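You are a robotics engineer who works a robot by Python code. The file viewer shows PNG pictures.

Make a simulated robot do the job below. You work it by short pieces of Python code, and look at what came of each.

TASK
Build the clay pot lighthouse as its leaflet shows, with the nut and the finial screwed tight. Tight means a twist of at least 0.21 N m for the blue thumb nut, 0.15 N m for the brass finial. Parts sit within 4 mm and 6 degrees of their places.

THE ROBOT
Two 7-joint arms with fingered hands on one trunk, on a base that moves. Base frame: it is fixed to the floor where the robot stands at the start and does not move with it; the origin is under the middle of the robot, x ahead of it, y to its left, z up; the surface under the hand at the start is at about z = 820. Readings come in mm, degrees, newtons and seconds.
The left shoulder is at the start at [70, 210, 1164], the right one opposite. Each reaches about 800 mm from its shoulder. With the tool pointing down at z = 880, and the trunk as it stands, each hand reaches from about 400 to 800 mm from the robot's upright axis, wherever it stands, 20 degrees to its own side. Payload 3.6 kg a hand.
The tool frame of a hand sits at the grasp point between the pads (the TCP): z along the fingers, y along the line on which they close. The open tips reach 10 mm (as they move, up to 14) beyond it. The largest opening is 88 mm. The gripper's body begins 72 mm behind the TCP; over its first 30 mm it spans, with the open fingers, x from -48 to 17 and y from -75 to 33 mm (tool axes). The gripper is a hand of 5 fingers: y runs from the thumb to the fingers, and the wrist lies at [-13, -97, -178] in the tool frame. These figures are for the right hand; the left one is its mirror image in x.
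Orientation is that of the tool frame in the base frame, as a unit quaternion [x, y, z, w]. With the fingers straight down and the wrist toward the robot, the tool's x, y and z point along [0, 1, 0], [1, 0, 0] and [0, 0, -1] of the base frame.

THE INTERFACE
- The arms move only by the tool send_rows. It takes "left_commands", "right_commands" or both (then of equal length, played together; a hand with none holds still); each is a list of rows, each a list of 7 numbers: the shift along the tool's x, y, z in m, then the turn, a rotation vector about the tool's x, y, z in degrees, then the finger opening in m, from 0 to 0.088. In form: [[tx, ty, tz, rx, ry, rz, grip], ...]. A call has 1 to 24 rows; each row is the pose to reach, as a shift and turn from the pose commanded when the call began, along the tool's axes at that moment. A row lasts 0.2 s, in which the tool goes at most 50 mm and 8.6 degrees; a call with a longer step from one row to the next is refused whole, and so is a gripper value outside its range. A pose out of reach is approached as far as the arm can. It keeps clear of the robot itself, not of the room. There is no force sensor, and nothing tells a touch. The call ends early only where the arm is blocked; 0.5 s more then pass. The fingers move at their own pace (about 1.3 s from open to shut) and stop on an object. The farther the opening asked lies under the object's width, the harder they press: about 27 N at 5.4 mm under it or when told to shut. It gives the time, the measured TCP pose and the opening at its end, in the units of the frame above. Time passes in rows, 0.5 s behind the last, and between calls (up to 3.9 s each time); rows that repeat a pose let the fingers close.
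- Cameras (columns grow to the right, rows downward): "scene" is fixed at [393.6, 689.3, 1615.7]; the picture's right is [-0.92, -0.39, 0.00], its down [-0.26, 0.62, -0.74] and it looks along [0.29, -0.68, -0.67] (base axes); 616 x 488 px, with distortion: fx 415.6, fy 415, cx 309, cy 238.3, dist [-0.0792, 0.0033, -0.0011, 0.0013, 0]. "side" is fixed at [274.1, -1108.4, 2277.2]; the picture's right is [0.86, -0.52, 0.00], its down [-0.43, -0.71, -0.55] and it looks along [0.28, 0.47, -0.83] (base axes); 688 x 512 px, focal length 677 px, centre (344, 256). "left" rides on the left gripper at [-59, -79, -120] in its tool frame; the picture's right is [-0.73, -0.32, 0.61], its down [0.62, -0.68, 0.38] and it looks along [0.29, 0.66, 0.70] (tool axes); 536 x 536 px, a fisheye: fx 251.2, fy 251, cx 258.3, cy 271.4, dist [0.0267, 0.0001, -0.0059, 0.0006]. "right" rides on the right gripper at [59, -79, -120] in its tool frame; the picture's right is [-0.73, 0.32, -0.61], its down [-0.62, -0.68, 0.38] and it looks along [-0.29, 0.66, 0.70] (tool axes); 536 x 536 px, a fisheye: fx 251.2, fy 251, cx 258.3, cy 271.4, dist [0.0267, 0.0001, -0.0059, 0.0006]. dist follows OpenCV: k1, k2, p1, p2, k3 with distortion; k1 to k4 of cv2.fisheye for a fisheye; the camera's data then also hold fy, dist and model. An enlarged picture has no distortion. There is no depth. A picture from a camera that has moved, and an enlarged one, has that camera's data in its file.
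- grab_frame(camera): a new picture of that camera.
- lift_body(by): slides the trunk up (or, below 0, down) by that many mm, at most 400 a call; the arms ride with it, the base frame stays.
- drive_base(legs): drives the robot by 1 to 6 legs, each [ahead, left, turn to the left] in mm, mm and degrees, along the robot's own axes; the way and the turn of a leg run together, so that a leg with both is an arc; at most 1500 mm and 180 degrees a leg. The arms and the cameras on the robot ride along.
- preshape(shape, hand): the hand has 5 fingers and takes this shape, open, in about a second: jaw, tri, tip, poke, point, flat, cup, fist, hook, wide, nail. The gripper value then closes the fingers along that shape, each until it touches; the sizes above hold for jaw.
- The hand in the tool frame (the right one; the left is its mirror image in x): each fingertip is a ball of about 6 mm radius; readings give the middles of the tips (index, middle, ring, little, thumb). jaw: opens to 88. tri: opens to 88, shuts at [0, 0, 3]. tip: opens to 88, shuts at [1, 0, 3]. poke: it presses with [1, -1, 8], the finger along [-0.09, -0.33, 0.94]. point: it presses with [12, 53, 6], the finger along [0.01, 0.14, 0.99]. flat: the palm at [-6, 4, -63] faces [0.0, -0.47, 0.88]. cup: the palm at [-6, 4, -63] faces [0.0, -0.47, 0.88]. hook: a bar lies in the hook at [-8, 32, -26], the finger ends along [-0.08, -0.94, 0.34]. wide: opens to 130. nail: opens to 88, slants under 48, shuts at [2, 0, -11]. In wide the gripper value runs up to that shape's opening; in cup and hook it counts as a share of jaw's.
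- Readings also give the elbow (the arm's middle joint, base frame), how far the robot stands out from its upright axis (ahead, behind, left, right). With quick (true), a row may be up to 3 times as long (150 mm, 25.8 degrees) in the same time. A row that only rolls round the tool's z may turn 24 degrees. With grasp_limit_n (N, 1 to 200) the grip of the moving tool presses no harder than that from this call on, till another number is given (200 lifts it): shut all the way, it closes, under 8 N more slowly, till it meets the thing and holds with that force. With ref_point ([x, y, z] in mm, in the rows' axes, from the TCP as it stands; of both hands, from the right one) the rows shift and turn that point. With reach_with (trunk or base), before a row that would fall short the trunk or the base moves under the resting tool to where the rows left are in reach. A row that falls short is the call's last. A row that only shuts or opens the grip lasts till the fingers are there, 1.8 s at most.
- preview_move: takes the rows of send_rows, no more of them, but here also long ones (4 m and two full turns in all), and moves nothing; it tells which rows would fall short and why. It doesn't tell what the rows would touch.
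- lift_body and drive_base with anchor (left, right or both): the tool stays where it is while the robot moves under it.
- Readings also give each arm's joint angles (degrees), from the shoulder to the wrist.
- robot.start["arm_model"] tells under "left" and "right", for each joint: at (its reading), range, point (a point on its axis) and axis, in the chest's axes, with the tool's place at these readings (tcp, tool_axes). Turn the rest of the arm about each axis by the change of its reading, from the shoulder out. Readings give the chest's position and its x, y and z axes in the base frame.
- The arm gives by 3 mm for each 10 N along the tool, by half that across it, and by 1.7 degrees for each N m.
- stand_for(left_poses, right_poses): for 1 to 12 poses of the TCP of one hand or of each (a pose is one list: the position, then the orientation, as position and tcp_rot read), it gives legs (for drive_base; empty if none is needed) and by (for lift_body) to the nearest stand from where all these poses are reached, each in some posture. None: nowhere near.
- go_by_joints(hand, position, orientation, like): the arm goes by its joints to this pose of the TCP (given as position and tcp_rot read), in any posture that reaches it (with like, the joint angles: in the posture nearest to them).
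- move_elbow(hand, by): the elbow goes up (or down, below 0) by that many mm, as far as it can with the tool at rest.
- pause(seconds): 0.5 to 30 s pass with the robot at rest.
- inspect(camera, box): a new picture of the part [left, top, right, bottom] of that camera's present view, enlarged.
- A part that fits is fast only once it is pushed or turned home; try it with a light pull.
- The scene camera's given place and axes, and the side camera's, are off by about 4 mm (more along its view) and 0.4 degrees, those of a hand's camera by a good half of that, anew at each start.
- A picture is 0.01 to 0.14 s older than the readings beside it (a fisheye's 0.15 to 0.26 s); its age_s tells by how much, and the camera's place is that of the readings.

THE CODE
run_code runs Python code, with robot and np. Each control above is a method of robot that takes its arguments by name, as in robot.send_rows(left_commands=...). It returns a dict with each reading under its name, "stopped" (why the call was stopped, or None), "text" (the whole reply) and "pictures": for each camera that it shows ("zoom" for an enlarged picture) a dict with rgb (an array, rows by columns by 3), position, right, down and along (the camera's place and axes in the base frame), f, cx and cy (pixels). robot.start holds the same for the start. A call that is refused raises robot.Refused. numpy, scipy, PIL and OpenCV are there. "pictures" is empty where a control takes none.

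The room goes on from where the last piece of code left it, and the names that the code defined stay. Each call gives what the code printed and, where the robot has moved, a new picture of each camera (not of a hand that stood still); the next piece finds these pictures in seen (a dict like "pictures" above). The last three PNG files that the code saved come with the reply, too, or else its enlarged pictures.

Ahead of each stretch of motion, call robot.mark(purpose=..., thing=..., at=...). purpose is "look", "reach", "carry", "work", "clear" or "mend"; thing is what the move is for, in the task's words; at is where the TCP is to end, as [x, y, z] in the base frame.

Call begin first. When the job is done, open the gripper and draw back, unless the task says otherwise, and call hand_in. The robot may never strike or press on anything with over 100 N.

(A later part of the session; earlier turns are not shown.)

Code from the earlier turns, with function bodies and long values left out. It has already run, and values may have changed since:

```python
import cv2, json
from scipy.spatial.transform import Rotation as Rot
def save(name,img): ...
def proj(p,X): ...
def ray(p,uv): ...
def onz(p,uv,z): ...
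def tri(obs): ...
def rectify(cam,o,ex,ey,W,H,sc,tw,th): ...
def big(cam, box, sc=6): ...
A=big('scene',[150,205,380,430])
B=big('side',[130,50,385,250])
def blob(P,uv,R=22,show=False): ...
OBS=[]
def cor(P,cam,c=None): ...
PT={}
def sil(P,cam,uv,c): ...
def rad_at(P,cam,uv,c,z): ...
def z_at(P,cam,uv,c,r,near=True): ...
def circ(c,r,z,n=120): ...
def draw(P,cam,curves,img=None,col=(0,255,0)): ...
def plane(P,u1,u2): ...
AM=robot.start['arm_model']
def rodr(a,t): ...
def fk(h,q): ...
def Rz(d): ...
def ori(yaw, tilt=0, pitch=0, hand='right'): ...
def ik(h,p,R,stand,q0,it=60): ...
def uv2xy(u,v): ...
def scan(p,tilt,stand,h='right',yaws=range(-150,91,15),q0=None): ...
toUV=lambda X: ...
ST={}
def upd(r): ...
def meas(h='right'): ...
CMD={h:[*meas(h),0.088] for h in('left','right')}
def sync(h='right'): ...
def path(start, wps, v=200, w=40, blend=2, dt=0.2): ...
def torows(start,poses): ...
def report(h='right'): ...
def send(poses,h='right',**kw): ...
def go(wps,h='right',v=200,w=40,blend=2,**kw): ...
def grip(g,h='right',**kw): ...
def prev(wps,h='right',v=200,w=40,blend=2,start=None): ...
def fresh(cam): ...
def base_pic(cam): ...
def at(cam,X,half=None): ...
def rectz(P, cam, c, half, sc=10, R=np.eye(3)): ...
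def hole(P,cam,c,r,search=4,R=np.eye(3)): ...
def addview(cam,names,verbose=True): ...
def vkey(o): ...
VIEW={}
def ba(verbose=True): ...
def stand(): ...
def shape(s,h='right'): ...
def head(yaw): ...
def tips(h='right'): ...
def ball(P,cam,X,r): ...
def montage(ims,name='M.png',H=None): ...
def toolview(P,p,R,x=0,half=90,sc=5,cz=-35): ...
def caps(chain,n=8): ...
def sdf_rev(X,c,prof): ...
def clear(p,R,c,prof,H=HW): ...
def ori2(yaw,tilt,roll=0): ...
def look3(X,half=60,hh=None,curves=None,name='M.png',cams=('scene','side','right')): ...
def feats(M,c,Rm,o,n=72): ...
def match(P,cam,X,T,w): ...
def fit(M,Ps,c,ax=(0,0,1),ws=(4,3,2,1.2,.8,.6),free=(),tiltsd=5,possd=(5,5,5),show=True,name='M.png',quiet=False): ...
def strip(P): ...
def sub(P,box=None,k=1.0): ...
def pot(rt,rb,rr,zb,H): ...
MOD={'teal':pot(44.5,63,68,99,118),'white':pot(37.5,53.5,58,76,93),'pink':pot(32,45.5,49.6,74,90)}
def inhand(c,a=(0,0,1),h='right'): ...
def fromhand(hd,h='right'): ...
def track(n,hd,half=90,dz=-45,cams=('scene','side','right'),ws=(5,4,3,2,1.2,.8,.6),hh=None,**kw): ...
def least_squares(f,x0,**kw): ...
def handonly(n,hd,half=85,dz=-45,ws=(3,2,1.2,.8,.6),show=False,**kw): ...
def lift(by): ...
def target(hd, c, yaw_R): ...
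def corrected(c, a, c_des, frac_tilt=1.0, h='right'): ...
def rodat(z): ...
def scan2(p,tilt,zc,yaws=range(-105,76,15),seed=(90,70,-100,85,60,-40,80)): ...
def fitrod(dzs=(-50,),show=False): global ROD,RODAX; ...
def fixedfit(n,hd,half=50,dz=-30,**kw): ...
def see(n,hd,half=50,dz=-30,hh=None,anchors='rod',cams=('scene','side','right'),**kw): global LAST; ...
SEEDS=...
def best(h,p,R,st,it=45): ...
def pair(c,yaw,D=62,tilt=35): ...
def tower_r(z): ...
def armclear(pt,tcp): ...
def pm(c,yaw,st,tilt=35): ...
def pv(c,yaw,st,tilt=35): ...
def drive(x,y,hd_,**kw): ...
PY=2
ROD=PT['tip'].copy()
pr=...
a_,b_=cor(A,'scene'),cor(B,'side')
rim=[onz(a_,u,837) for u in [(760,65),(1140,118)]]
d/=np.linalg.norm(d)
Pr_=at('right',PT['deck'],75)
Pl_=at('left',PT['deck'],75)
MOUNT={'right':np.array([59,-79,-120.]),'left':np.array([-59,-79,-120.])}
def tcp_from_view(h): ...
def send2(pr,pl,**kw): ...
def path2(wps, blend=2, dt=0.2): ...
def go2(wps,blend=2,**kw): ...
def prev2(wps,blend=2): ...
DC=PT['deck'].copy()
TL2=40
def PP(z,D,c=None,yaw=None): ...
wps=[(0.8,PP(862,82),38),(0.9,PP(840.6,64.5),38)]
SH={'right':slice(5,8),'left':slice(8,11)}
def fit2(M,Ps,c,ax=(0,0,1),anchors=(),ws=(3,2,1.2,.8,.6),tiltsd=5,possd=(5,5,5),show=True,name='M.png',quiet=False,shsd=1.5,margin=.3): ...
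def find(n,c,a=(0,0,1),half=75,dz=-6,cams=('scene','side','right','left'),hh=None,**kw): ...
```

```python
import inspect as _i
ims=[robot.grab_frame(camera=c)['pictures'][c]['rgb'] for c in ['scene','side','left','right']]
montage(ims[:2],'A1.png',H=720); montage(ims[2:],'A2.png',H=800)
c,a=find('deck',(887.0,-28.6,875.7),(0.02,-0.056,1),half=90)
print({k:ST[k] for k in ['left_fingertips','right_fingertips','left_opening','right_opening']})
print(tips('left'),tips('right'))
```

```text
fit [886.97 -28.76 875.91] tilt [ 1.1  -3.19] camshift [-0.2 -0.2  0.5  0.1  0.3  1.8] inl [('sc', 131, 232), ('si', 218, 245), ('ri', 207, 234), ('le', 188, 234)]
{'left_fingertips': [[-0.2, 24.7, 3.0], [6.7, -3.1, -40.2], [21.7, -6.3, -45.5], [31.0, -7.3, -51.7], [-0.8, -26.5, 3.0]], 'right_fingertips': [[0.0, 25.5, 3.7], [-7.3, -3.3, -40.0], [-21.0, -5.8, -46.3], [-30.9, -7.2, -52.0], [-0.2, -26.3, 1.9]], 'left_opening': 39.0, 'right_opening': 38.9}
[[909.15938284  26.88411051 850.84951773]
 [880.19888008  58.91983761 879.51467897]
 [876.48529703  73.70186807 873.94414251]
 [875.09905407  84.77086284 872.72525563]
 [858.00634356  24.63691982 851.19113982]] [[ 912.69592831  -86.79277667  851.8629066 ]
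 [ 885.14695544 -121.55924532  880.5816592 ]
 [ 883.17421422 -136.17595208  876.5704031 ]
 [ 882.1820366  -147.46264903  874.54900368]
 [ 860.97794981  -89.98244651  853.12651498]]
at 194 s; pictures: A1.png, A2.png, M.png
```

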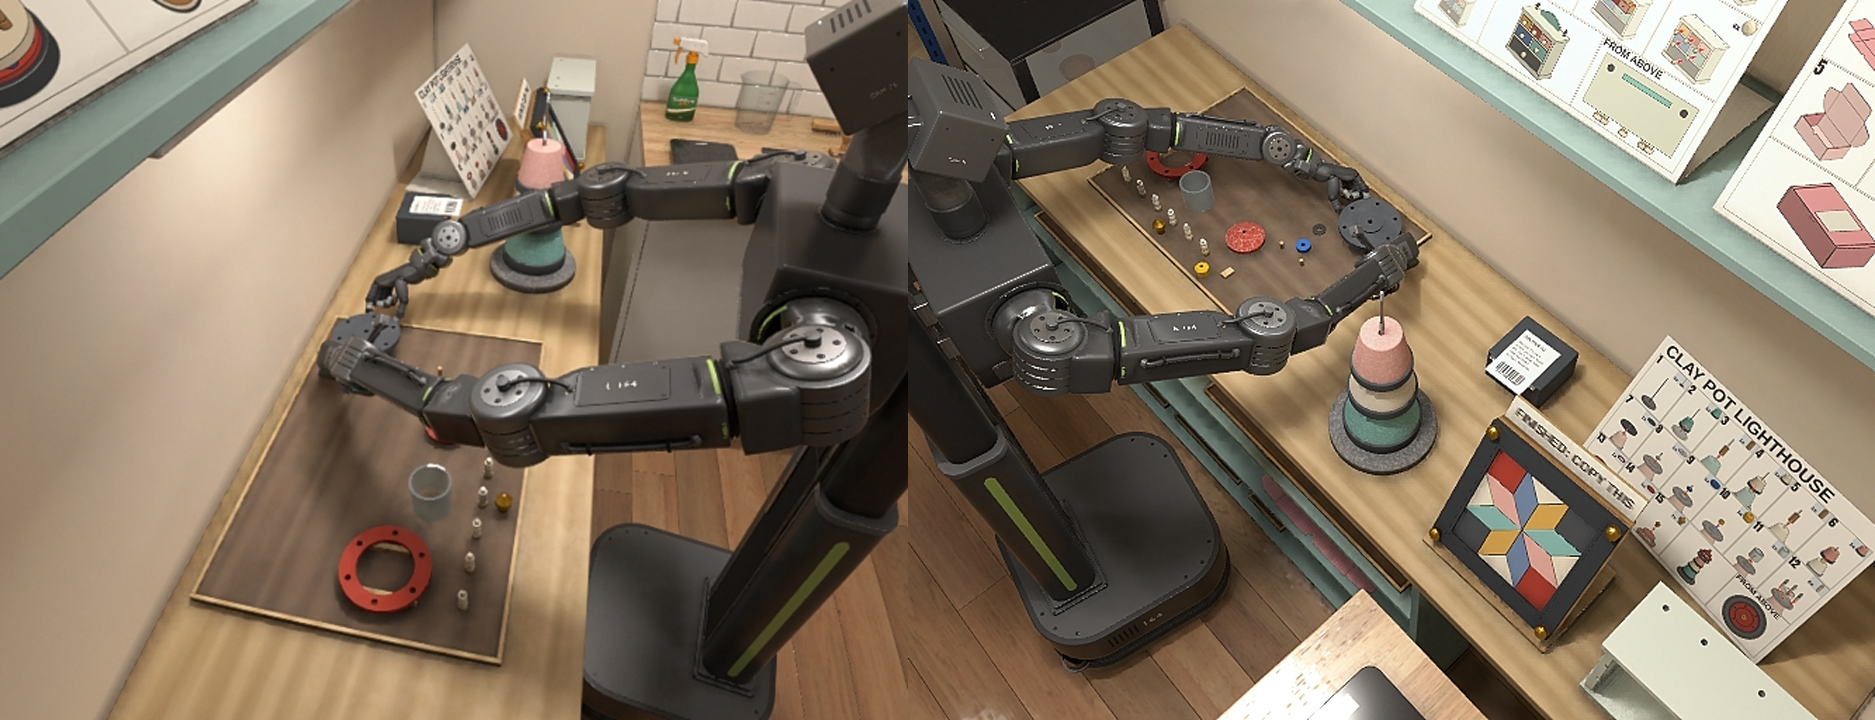

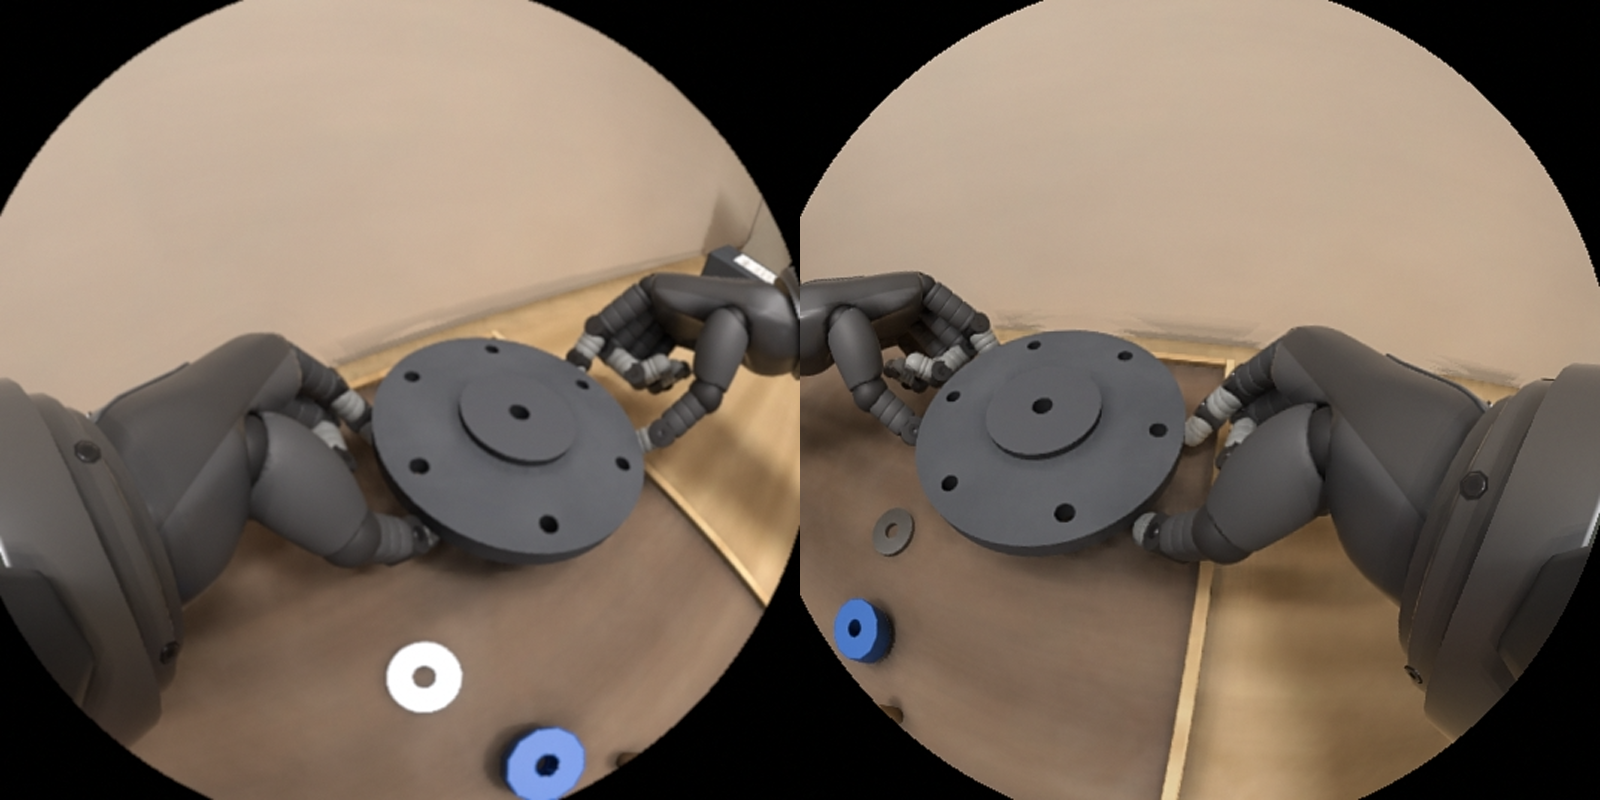

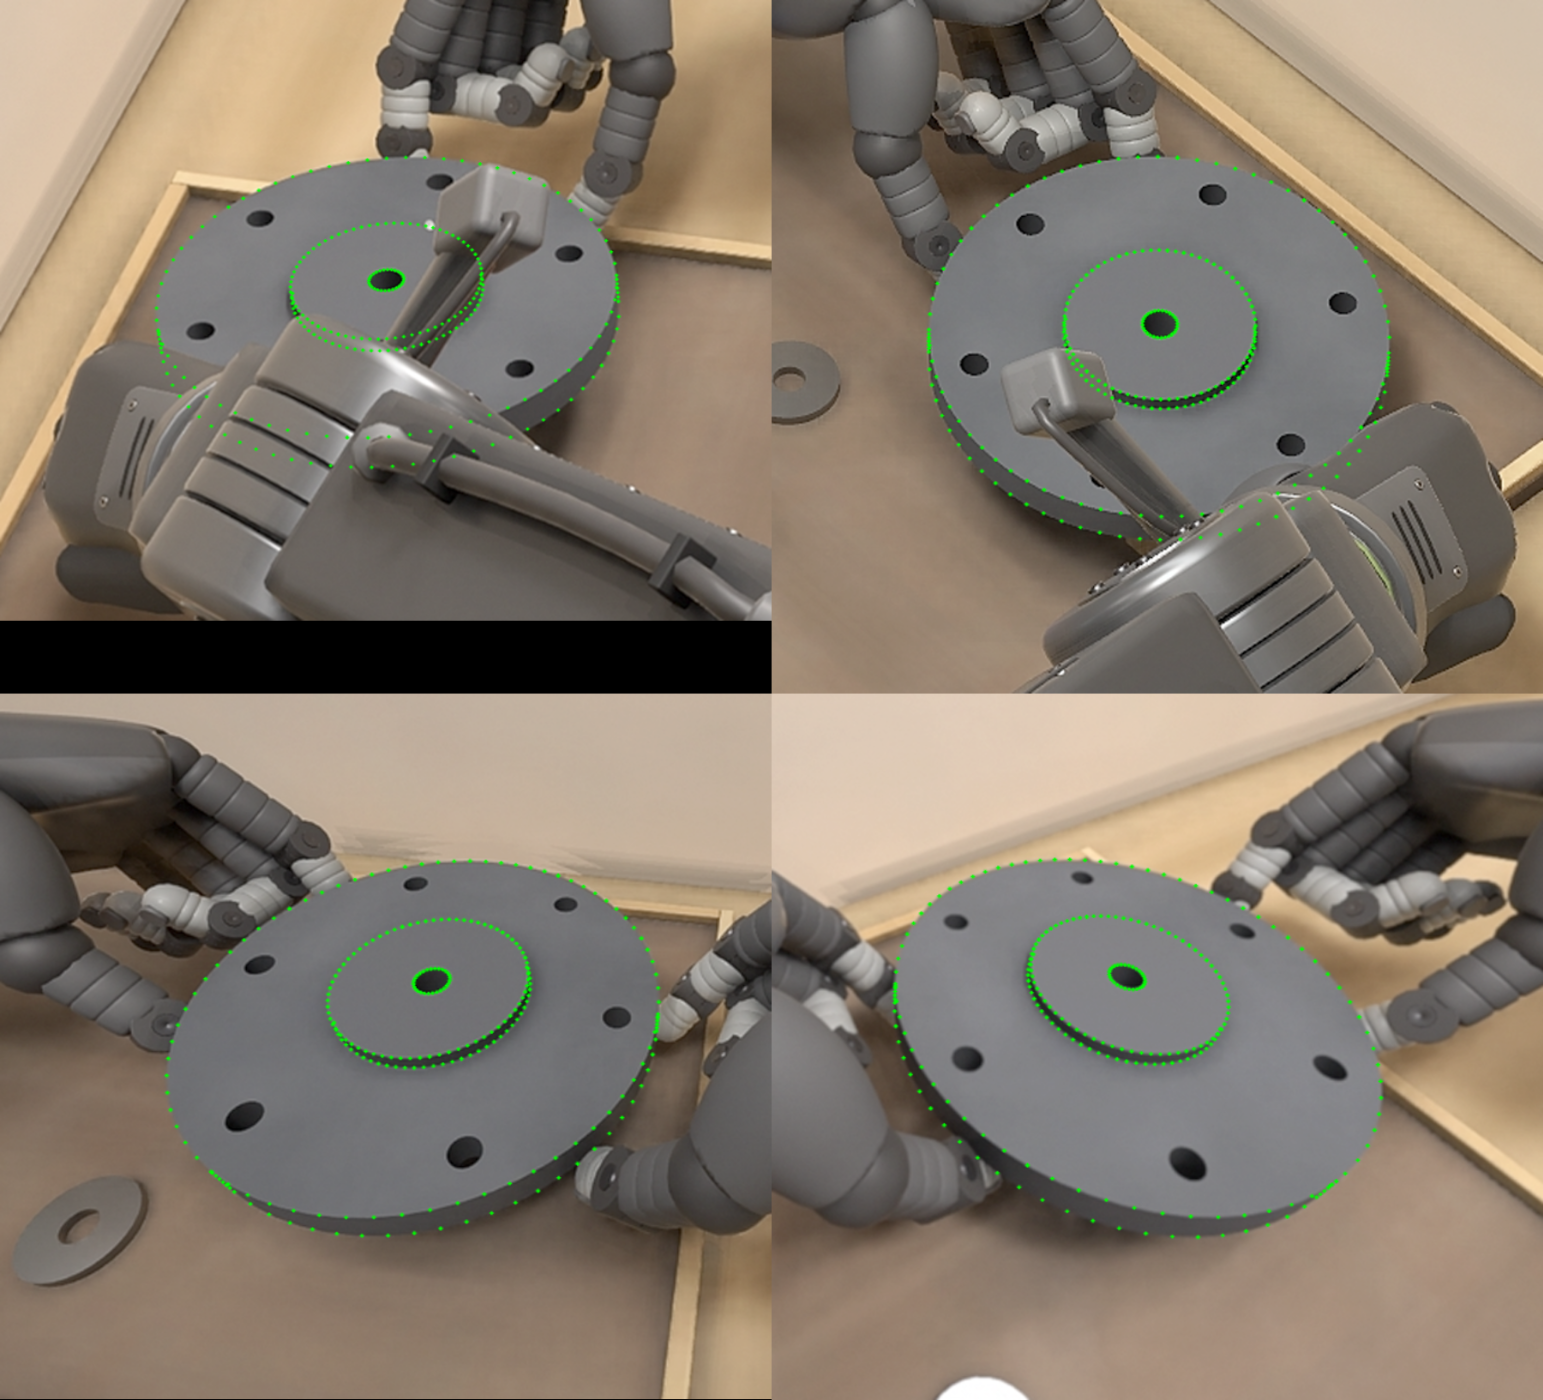

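```python
import time
print(SEEDS); print(AM['right']['Rg'])
S2=(148,-80,-15)
def bestm(h,p,R,st,seeds=None,it=45):
    b=None
    for s_ in (seeds or SEEDS[h]):
        q,err,mg,pt=ik(h,p,R,st,s_,it)
        if err<2 and (b is None or mg>b[2]): b=(q,err,mg,pt)
    return b
t0=time.time()
for S in [S2]:
  for zc in (1280,1390):
    for h in ('right','left'):
        for tl in (30,-12):
            out=''
            for az in range(-180,180,30):
                p=np.array([ROD[0]+50.9*np.cos(np.radians(az)),ROD[1]+50.9*np.sin(np.radians(az)),1143])
                s=1 if h=='right' else -1
                yaw=az+s*90*(1 if tl>0 else -1)
                b=bestm(h,p,ori(yaw,tl,hand=h),S+(zc,),SEEDS[h][:2])
                out+=' %4d:%3s'%(az,'%d'%b[2] if b else '.')
            print(zc,h,tl,out)
print(time.time()-t0)
```

```text
{'right': [(90, 70, -100, 85, 60, -40, 80), (60, 25, -88, 60, 30, -30, 110), (30, 40, -30, 80, 30, -50, 60)], 'left': [(90, 70, -100, 85, 60, -40, 80), (60, 25, -88, 60, 30, -30, 110), (30, 40, -30, 80, 30, -50, 60)]}
[[ -66.  170.]
 [ -23.  147.]
 [-147.  147.]
 [   2.  144.]
 [-164.  164.]
 [ -81.   81.]
 [-172.  172.]]
1280 right 30  -180:  0 -150:  9 -120: 31  -90: 27  -60:  .  -30:  .    0:  .   30:  .   60:  .   90:  .  120:  .  150:  .
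1280 right -12  -180: 13 -150:  . -120:  .  -90:  .  -60:  .  -30:  .    0:  .   30:  0   60:  9   90: 16  120: 26  150: 26
1280 left 30  -180:  . -150:  . -120:  .  -90:  .  -60:  .  -30:  .    0:  .   30:  .   60: 31   90: 18  120:  7  150:  .
1280 left -12  -180: 17 -150:  6 -120:  .  -90:  .  -60:  .  -30:  .    0:  .   30:  .   60:  .   90:  .  120:  .  150: 17
1390 right 30  -180:  . -150: 11 -120: 42  -90: 37  -60:  .  -30:  .    0:  .   30:  .   60:  .   90:  .  120:  .  150:  .
1390 right -12  -180: 21 -150:  . -120:  .  -90:  .  -60:  .  -30:  .    0:  .   30:  2   60: 10   90: 18  120: 34  150: 35
1390 left 30  -180:  . -150:  . -120:  .  -90:  .  -60:  .  -30:  .    0:  .   30:  .   60: 29   90: 19  120:  3  150:  .
1390 left -12  -180: 16 -150:  6 -120:  .  -90:  .  -60:  .  -30:  .    0:  .   30:  .   60:  .   90:  .  120:  .  150: 17
8.525059700012207
at 194 s; pictures: none, as the robot has not moved
```

```python
robot.mark(purpose='carry',thing='black deck',at=[888,-88,866])
go2([(0.8,PP(857,55.5),38),(0.8,PP(866,55.5),38)])
c,a=find('deck',(887.0,-29,889),(0.02,-0.03,1),half=90)
def cradle(c,a,R0=62,th=14):
    for h in('right','left'):
        T=tips(h)[[0,4]]; d=T-(c-a*th); z=d@a; r=np.linalg.norm(d-np.outer(z,a),axis=1); print(h,'tips r',r.round(1),'below bottom',(-z).round(1))
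cradle(c,a)
```

```text
right t 196.9 pos [887.7 -87.8 864.5] err [-0.8 -0.7 -1.5] rot err [0.13 0.02 0.08] open 38.1 q [72.6, 18.9, -95.3, 42.1, 121.3, -23.0, 11.9] chest z 1187.1 stopped None
left t 196.9 pos [885.4  24.  863.8] err [ 0.8  0.2 -2.2] rot err [ 0.06 -0.1  -0.15] open 38.3 q [70.4, 15.5, -89.5, 40.7, 109.1, -23.5, 19.5] chest z 1187.1 stopped None
fit [885.56 -31.02 889.39] tilt [ 1.98 -1.5 ] camshift [-0.4  0.   0.   0.3  0.2 -0.5] inl [('sc', 144, 225), ('si', 200, 239), ('ri', 212, 233), ('le', 198, 237)]
right tips r [62.  61.9] below bottom [11.2 11.8]
left tips r [58.8 55.9] below bottom [14.2 15.5]
at 197 s; pictures: scene, right, left, side, M.png
```

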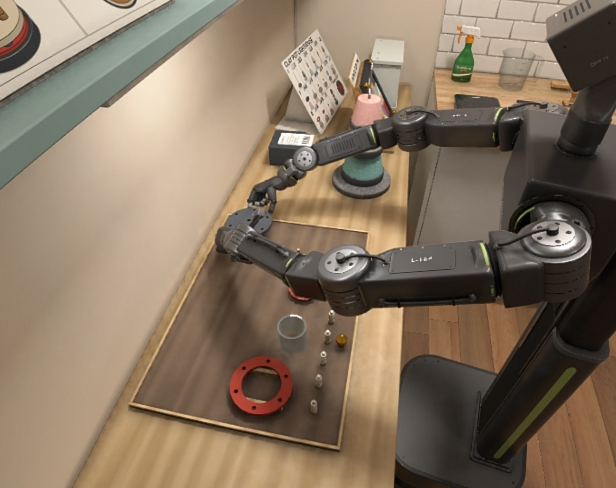

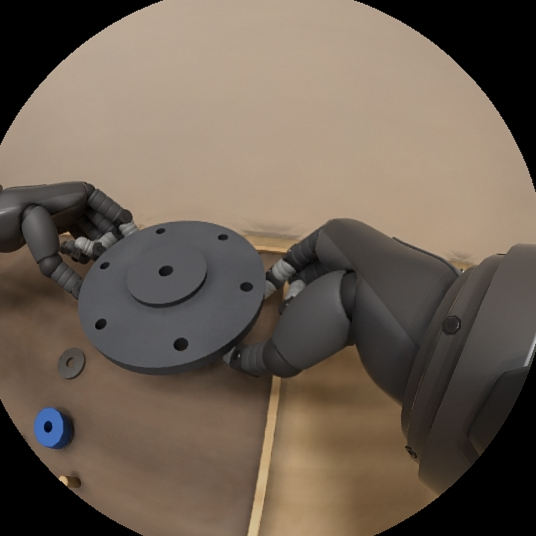

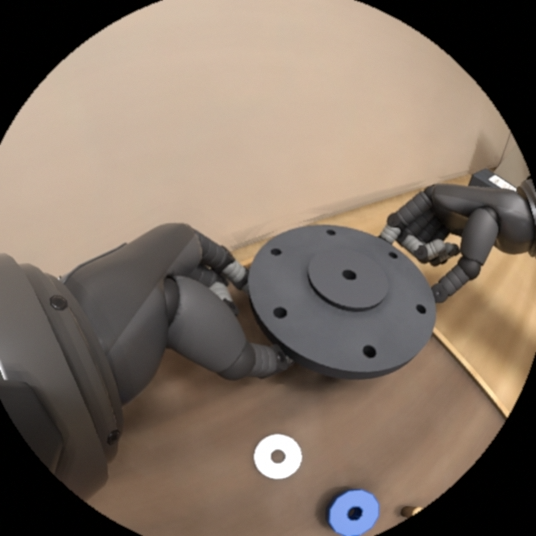

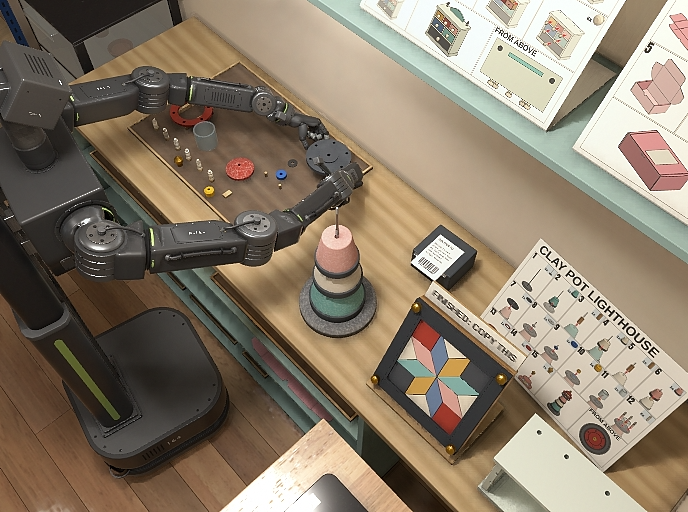

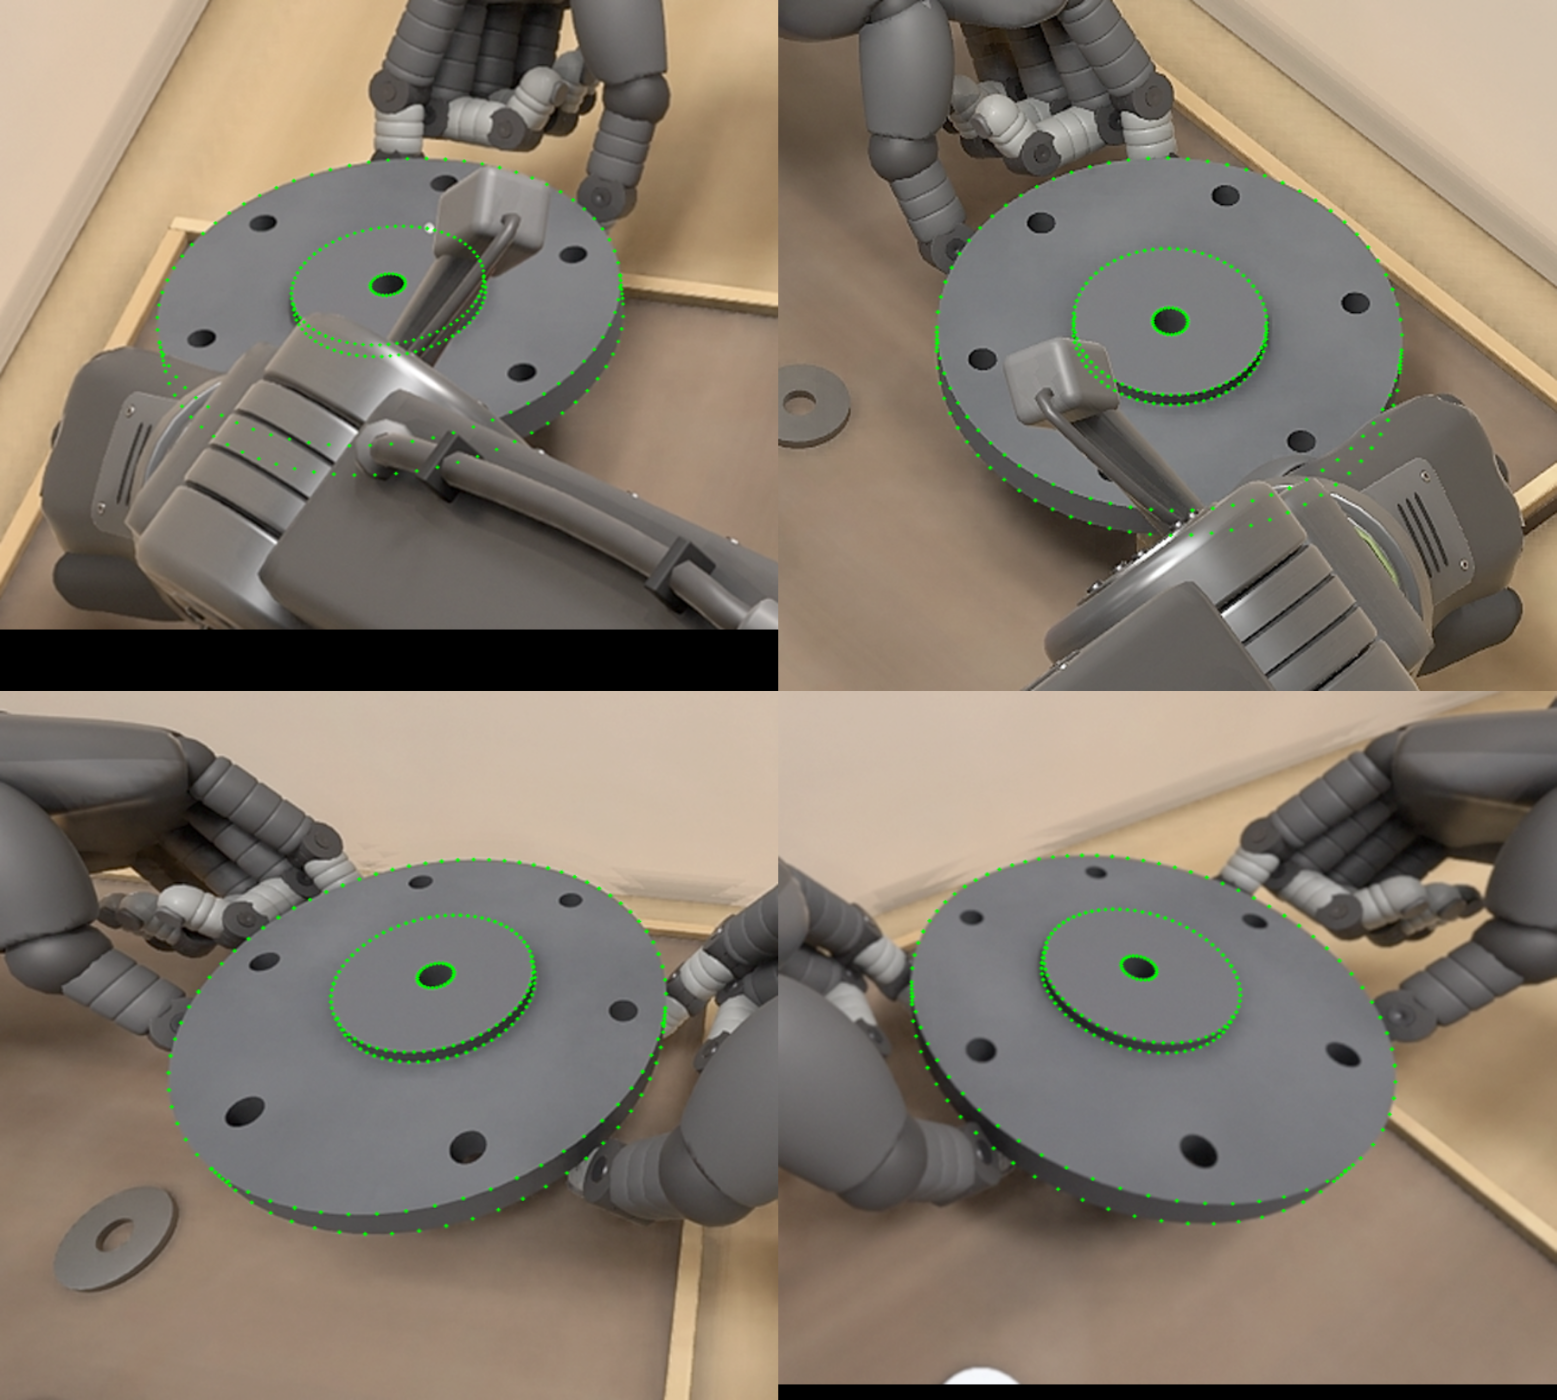

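```python
robot.mark(purpose='carry',thing='black deck',at=[663,-460,1245])
lift(170); report('left')
x0,y0,h0=ST['robot x, y, heading']
cr=Rz(15)[:2,:2]@(ROD[:2]-[148,-80]); print(cr)
cw=np.array([x0,y0])+Rz(h0)[:2,:2]@cr; yw=h0+(-28+15); print(cw,yw)
W2=[(3.2,PP(1245,55.5,cw,yw),38)]
prev2(W2)
c,a=find('deck',c+[0,0,170],a,half=90,show=False); cradle(c,a)
```

```text
right t 199.6 pos [ 887.1  -87.  1033.7] err [-1.4  0.1 -2.3] rot err [0.12 0.17 0.13] open 38.1 q [73.6, 19.0, -98.1, 42.7, 124.4, -22.1, 11.3] chest z 1356.6 stopped None
left t 199.6 pos [ 885.6   23.4 1033. ] err [ 1.  -0.4 -3. ] rot err [ 0.06 -0.1  -0.15] open 39.3 q [71.5, 15.7, -92.6, 41.3, 112.0, -22.4, 19.4] chest z 1356.6 stopped None
[ 606.49493452 -179.26550963]
[ 776.72653161 -197.62658665] -11.2
18 rows every row is in reach
left fingertips at the last pose, as now bent (base frame): [[811.0, -150.0, 1241.0], [790.0, -113.0, 1268.0], [790.0, -97.0, 1265.0], [791.0, -86.0, 1263.0], [761.0, -140.0, 1241.0]]
right fingertips at the last pose, as now bent (base frame): [[790.0, -256.0, 1242.0], [756.0, -283.0, 1270.0], [750.0, -297.0, 1266.0], [747.0, -308.0, 1264.0], [740.0, -247.0, 1242.0]]
fit [ 885.14  -30.85 1058.66] tilt [ 2.44 -1.31] camshift [-0.9 -1.1 -0.1 -0.7 -0.8  0.4] inl [('sc', 67, 177), ('si', 191, 245), ('ri', 211, 233), ('le', 190, 233)]
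right tips r [61.  61.2] below bottom [10.9 12.2]
left tips r [58.6 57.1] below bottom [13.9 16.5]
at 200 s; pictures: scene, right, left, side, 519_zoom.png, 521_zoom.png, 523_zoom.png
```

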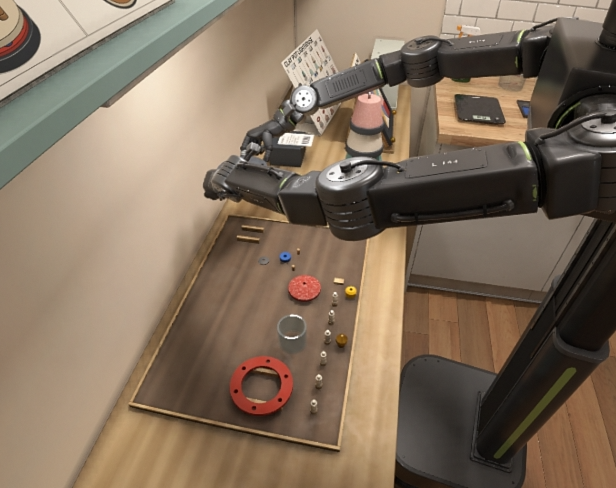

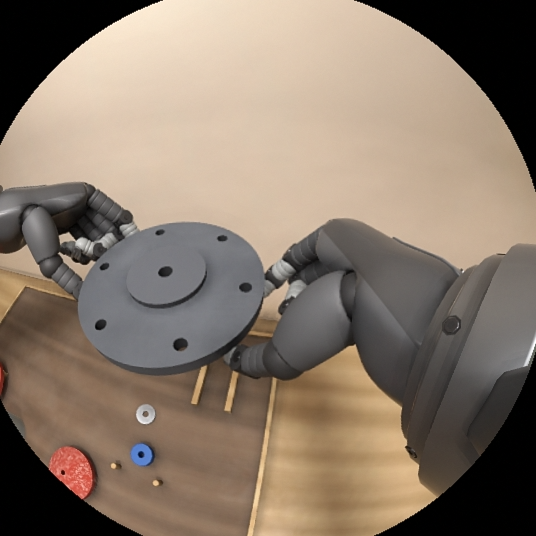

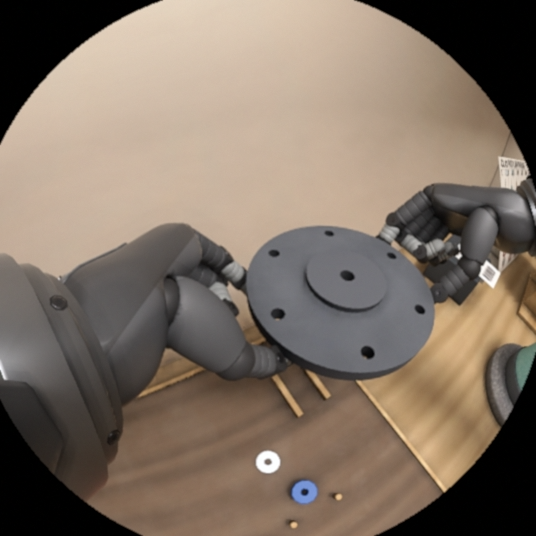

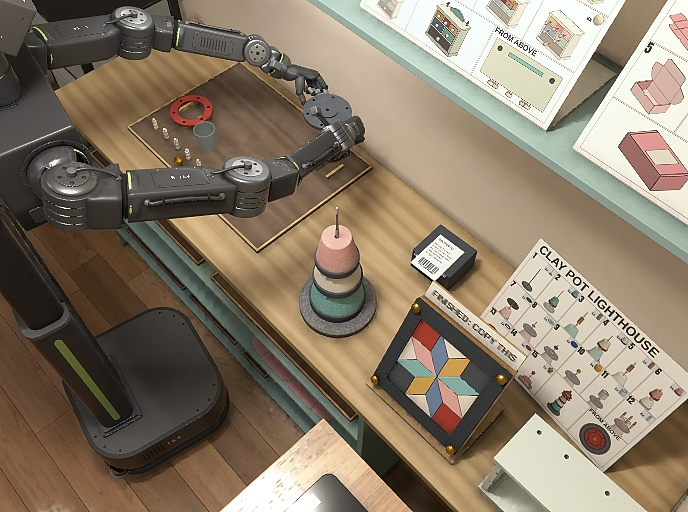

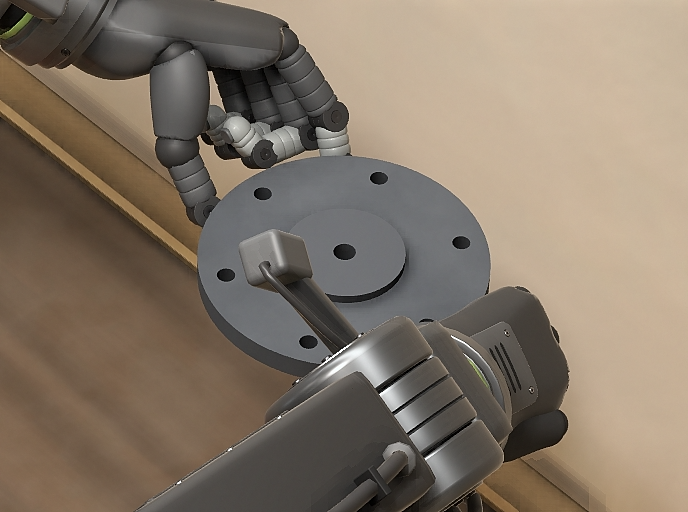

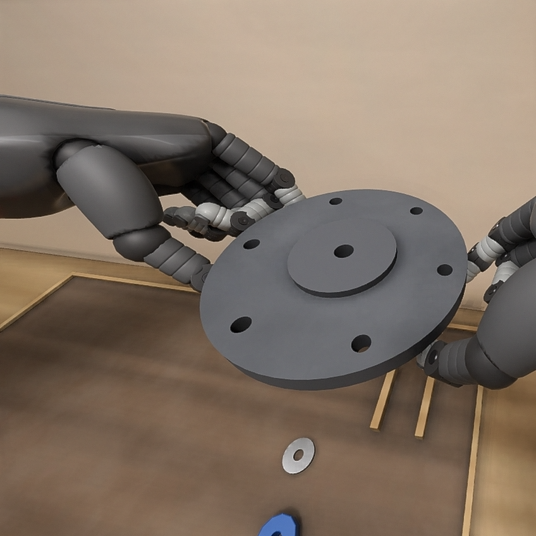

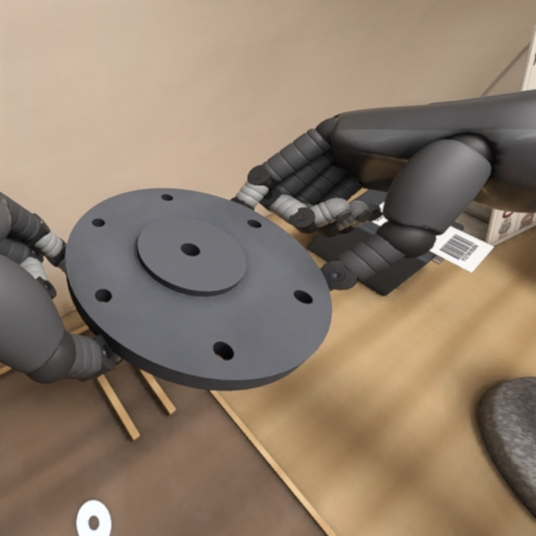

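```python
hdk=inhand(c,a)
go2([(4.0,PP(1245,55.5,cw,yw),38)],blend=3)
c,a=find('deck',*fromhand(hdk),half=90); cradle(c,a); print(ST['right_elbow'],ST['left_elbow'])
```

```text
right t 205.5 pos [ 766.  -252.9 1243.7] err [ 0.1 -0.8 -1.3] rot err [ 0.31  0.2  -0.11] open 37.4 q [122.9, 63.2, -128.5, 105.0, 87.4, -27.0, 72.4] chest z 1355.4 stopped None
left t 205.5 pos [ 785.6 -142.9 1242.5] err [-1.9  0.3 -2.5] rot err [0.38 0.05 0.28] open 37.7 q [103.5, 13.1, -107.9, 75.4, 97.2, -27.8, 65.9] chest z 1355.4 stopped None
fit [ 774.34 -197.21 1267.64] tilt [ 2.46 -2.16] camshift [-0.9 -1.4  0.4  0.  -2.6  1.5] inl [('sc', 42, 102), ('si', 202, 241), ('ri', 207, 225), ('le', 202, 237)]
right tips r [62.4 59.1] below bottom [ 9.3 11.6]
left tips r [59.  58.6] below bottom [13.6 16.2]
[394.5, -504.5, 1425.1] [528.5, 224.7, 1418.6]
at 205 s; pictures: scene, right, left, side, M.png
```

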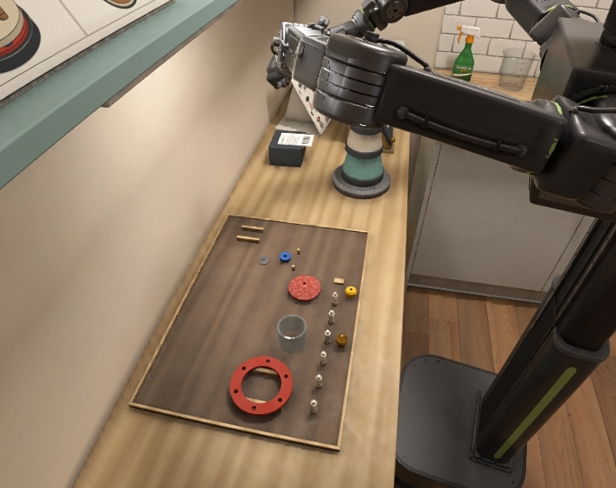

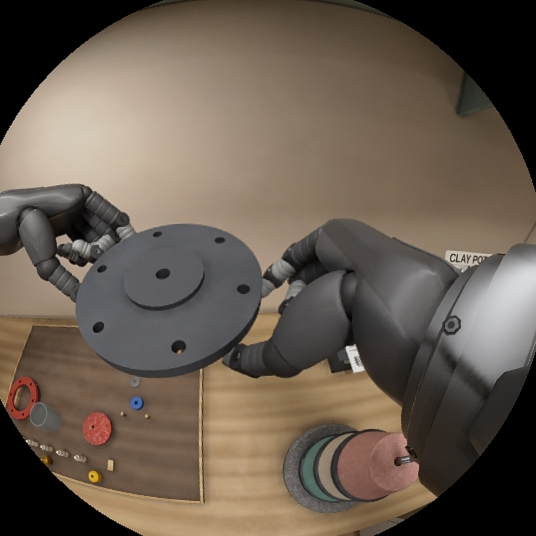

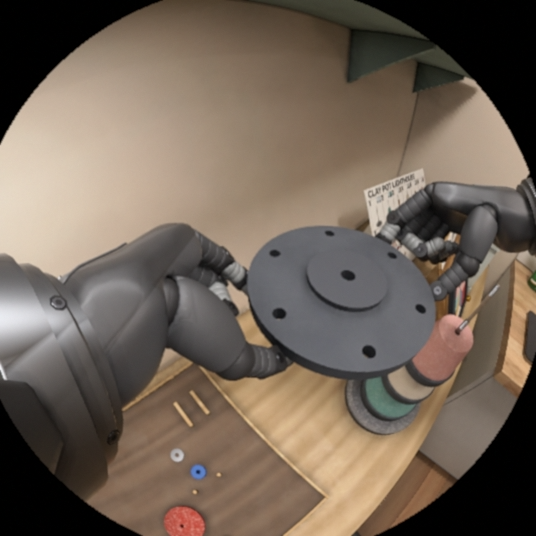

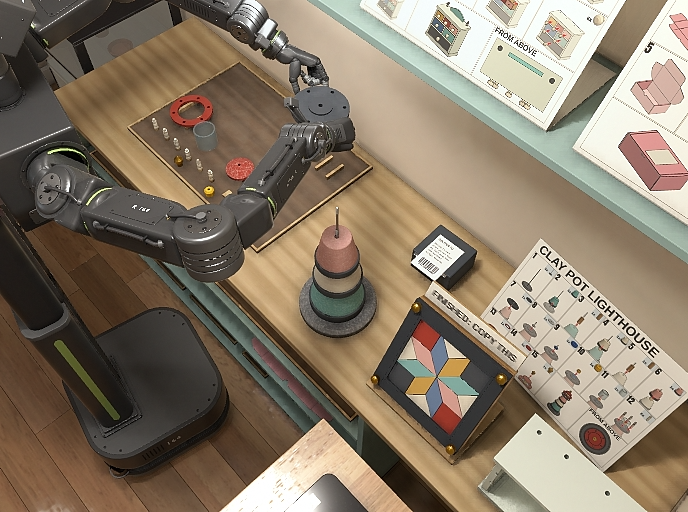

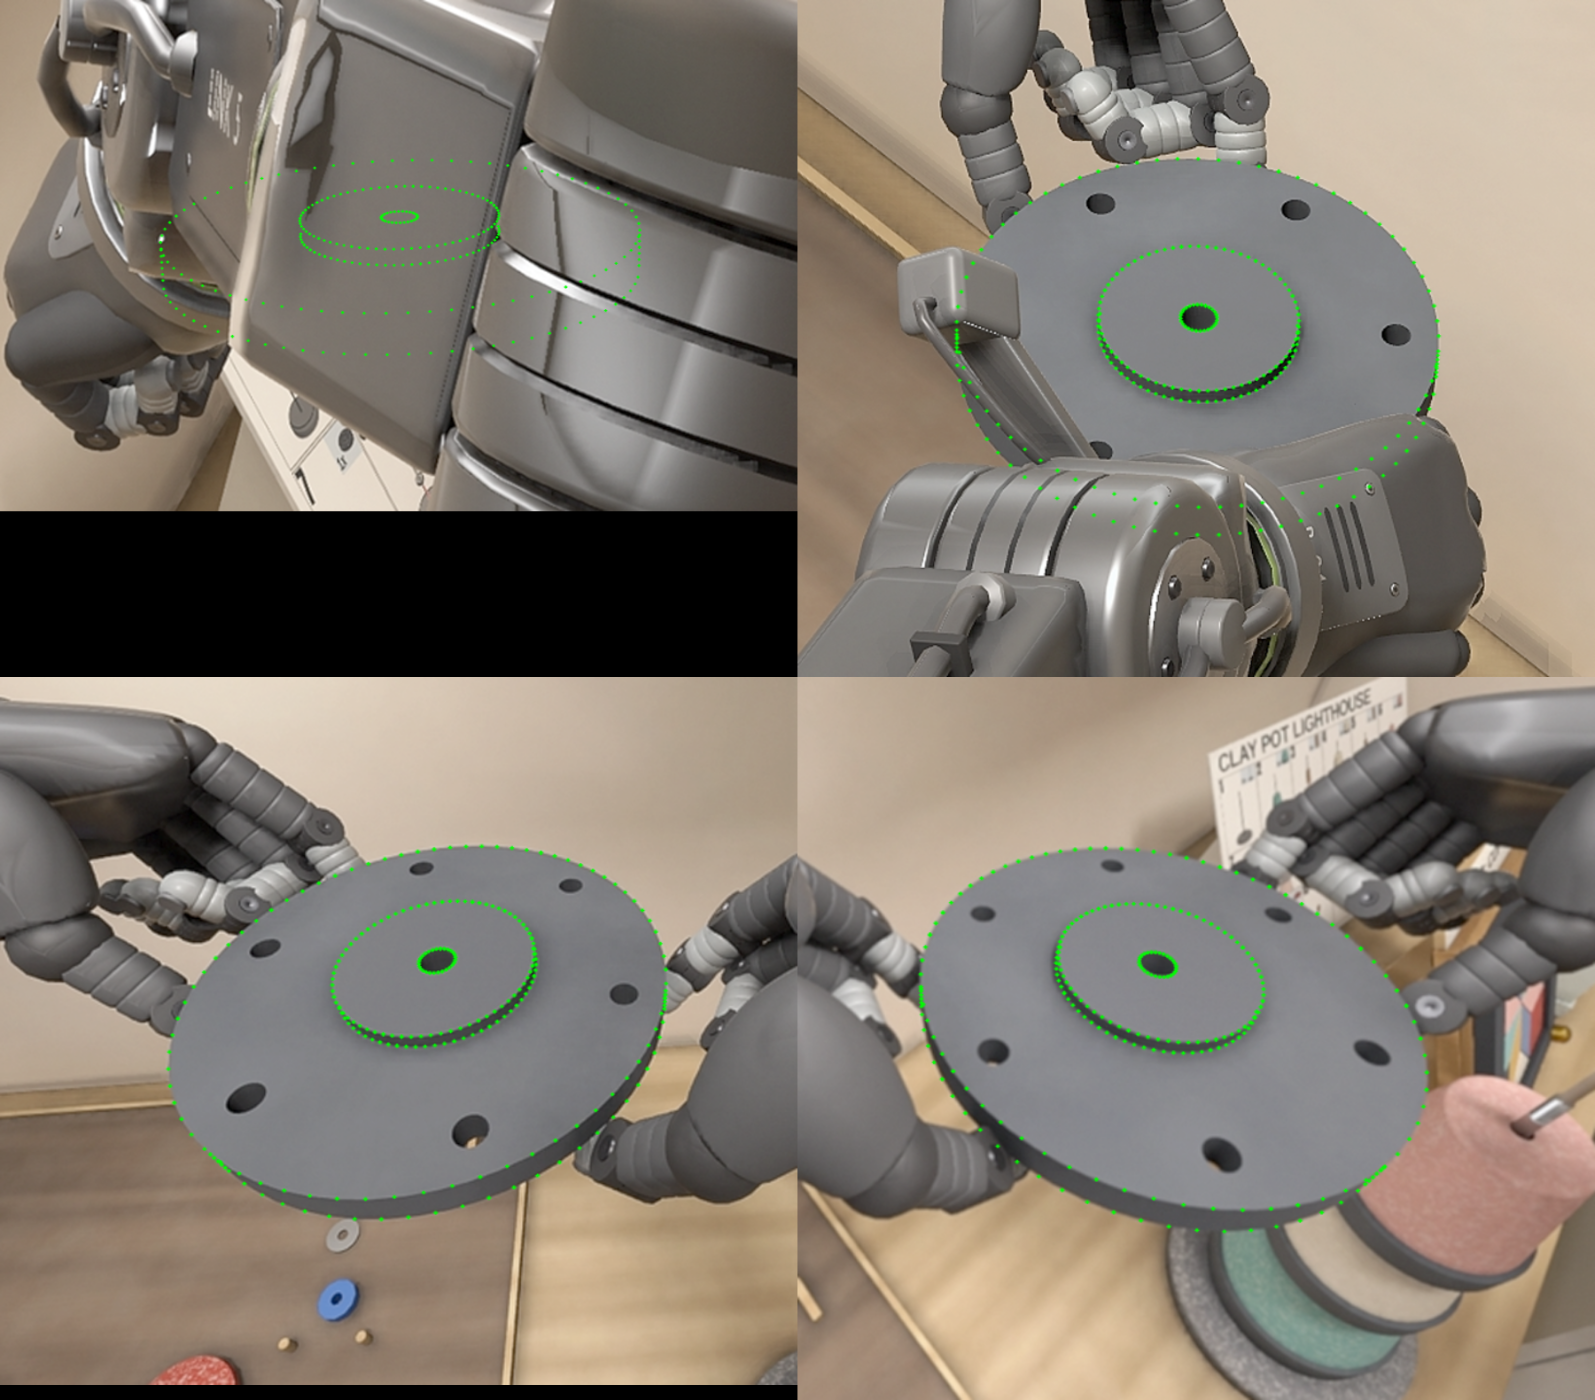

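```python
def drive_keep(x,y,hd_,**kw):
    x0,y0,h0=ST['robot x, y, heading']; old={h:list(CMD[h]) for h in CMD}
    drive(x,y,hd_,**kw); x1,y1,h1=ST['robot x, y, heading']; Rd=Rz(h1-h0)
    for h in CMD:
        CMD[h]=[np.array([x1,y1,0])+Rd@(old[h][0]-[x0,y0,0]),Rd@old[h][1],old[h][2]]; report(h)
hdk=inhand(c,a)
drive_keep(148,-80,-15)
c,a=find('deck',*fromhand(hdk),half=90,cams=('side','right','left')); cradle(c,a); print(ST['right_elbow'],ST['left_elbow'], c-ROD, ST['stands out'])
```

```text
drive [-12. -44.] -16.8 -> [153.3, -81.9, -14.7] None
left t 209.9 pos [ 714.3 -358.4 1242.2] err [-6.   1.7 -2.8] rot err [ 0.32  0.07 -0.14] open 37.9 q [103.4, 12.9, -107.7, 75.0, 97.4, -27.9, 65.6] chest z 1355.9 stopped None
right t 209.9 pos [ 660.6 -458.  1245.3] err [-8.1  0.3  0.3] rot err [ 0.5   0.05 -0.27] open 37.4 q [122.9, 63.2, -128.5, 105.0, 87.4, -27.0, 72.5] chest z 1355.9 stopped None
fit [ 687.29 -407.29 1267.29] tilt [ 1.68 -2.42] camshift [ 0.7 -1.  -0.3 -0.5 -0.5 -0.4] inl [('si', 234, 254), ('ri', 214, 238), ('le', 175, 230)]
right tips r [62. 61.] below bottom [7.9 9.9]
left tips r [59.6 58.2] below bottom [13.4 16.3]
[234.1, -594.6, 1426.7] [572.2, 67.1, 1418.1] [-0.14538848  2.83679992 56.10245533] [662.0, 267.0, 323.0, 551.0]
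at 210 s; pictures: scene, right, left, side, M.png
```

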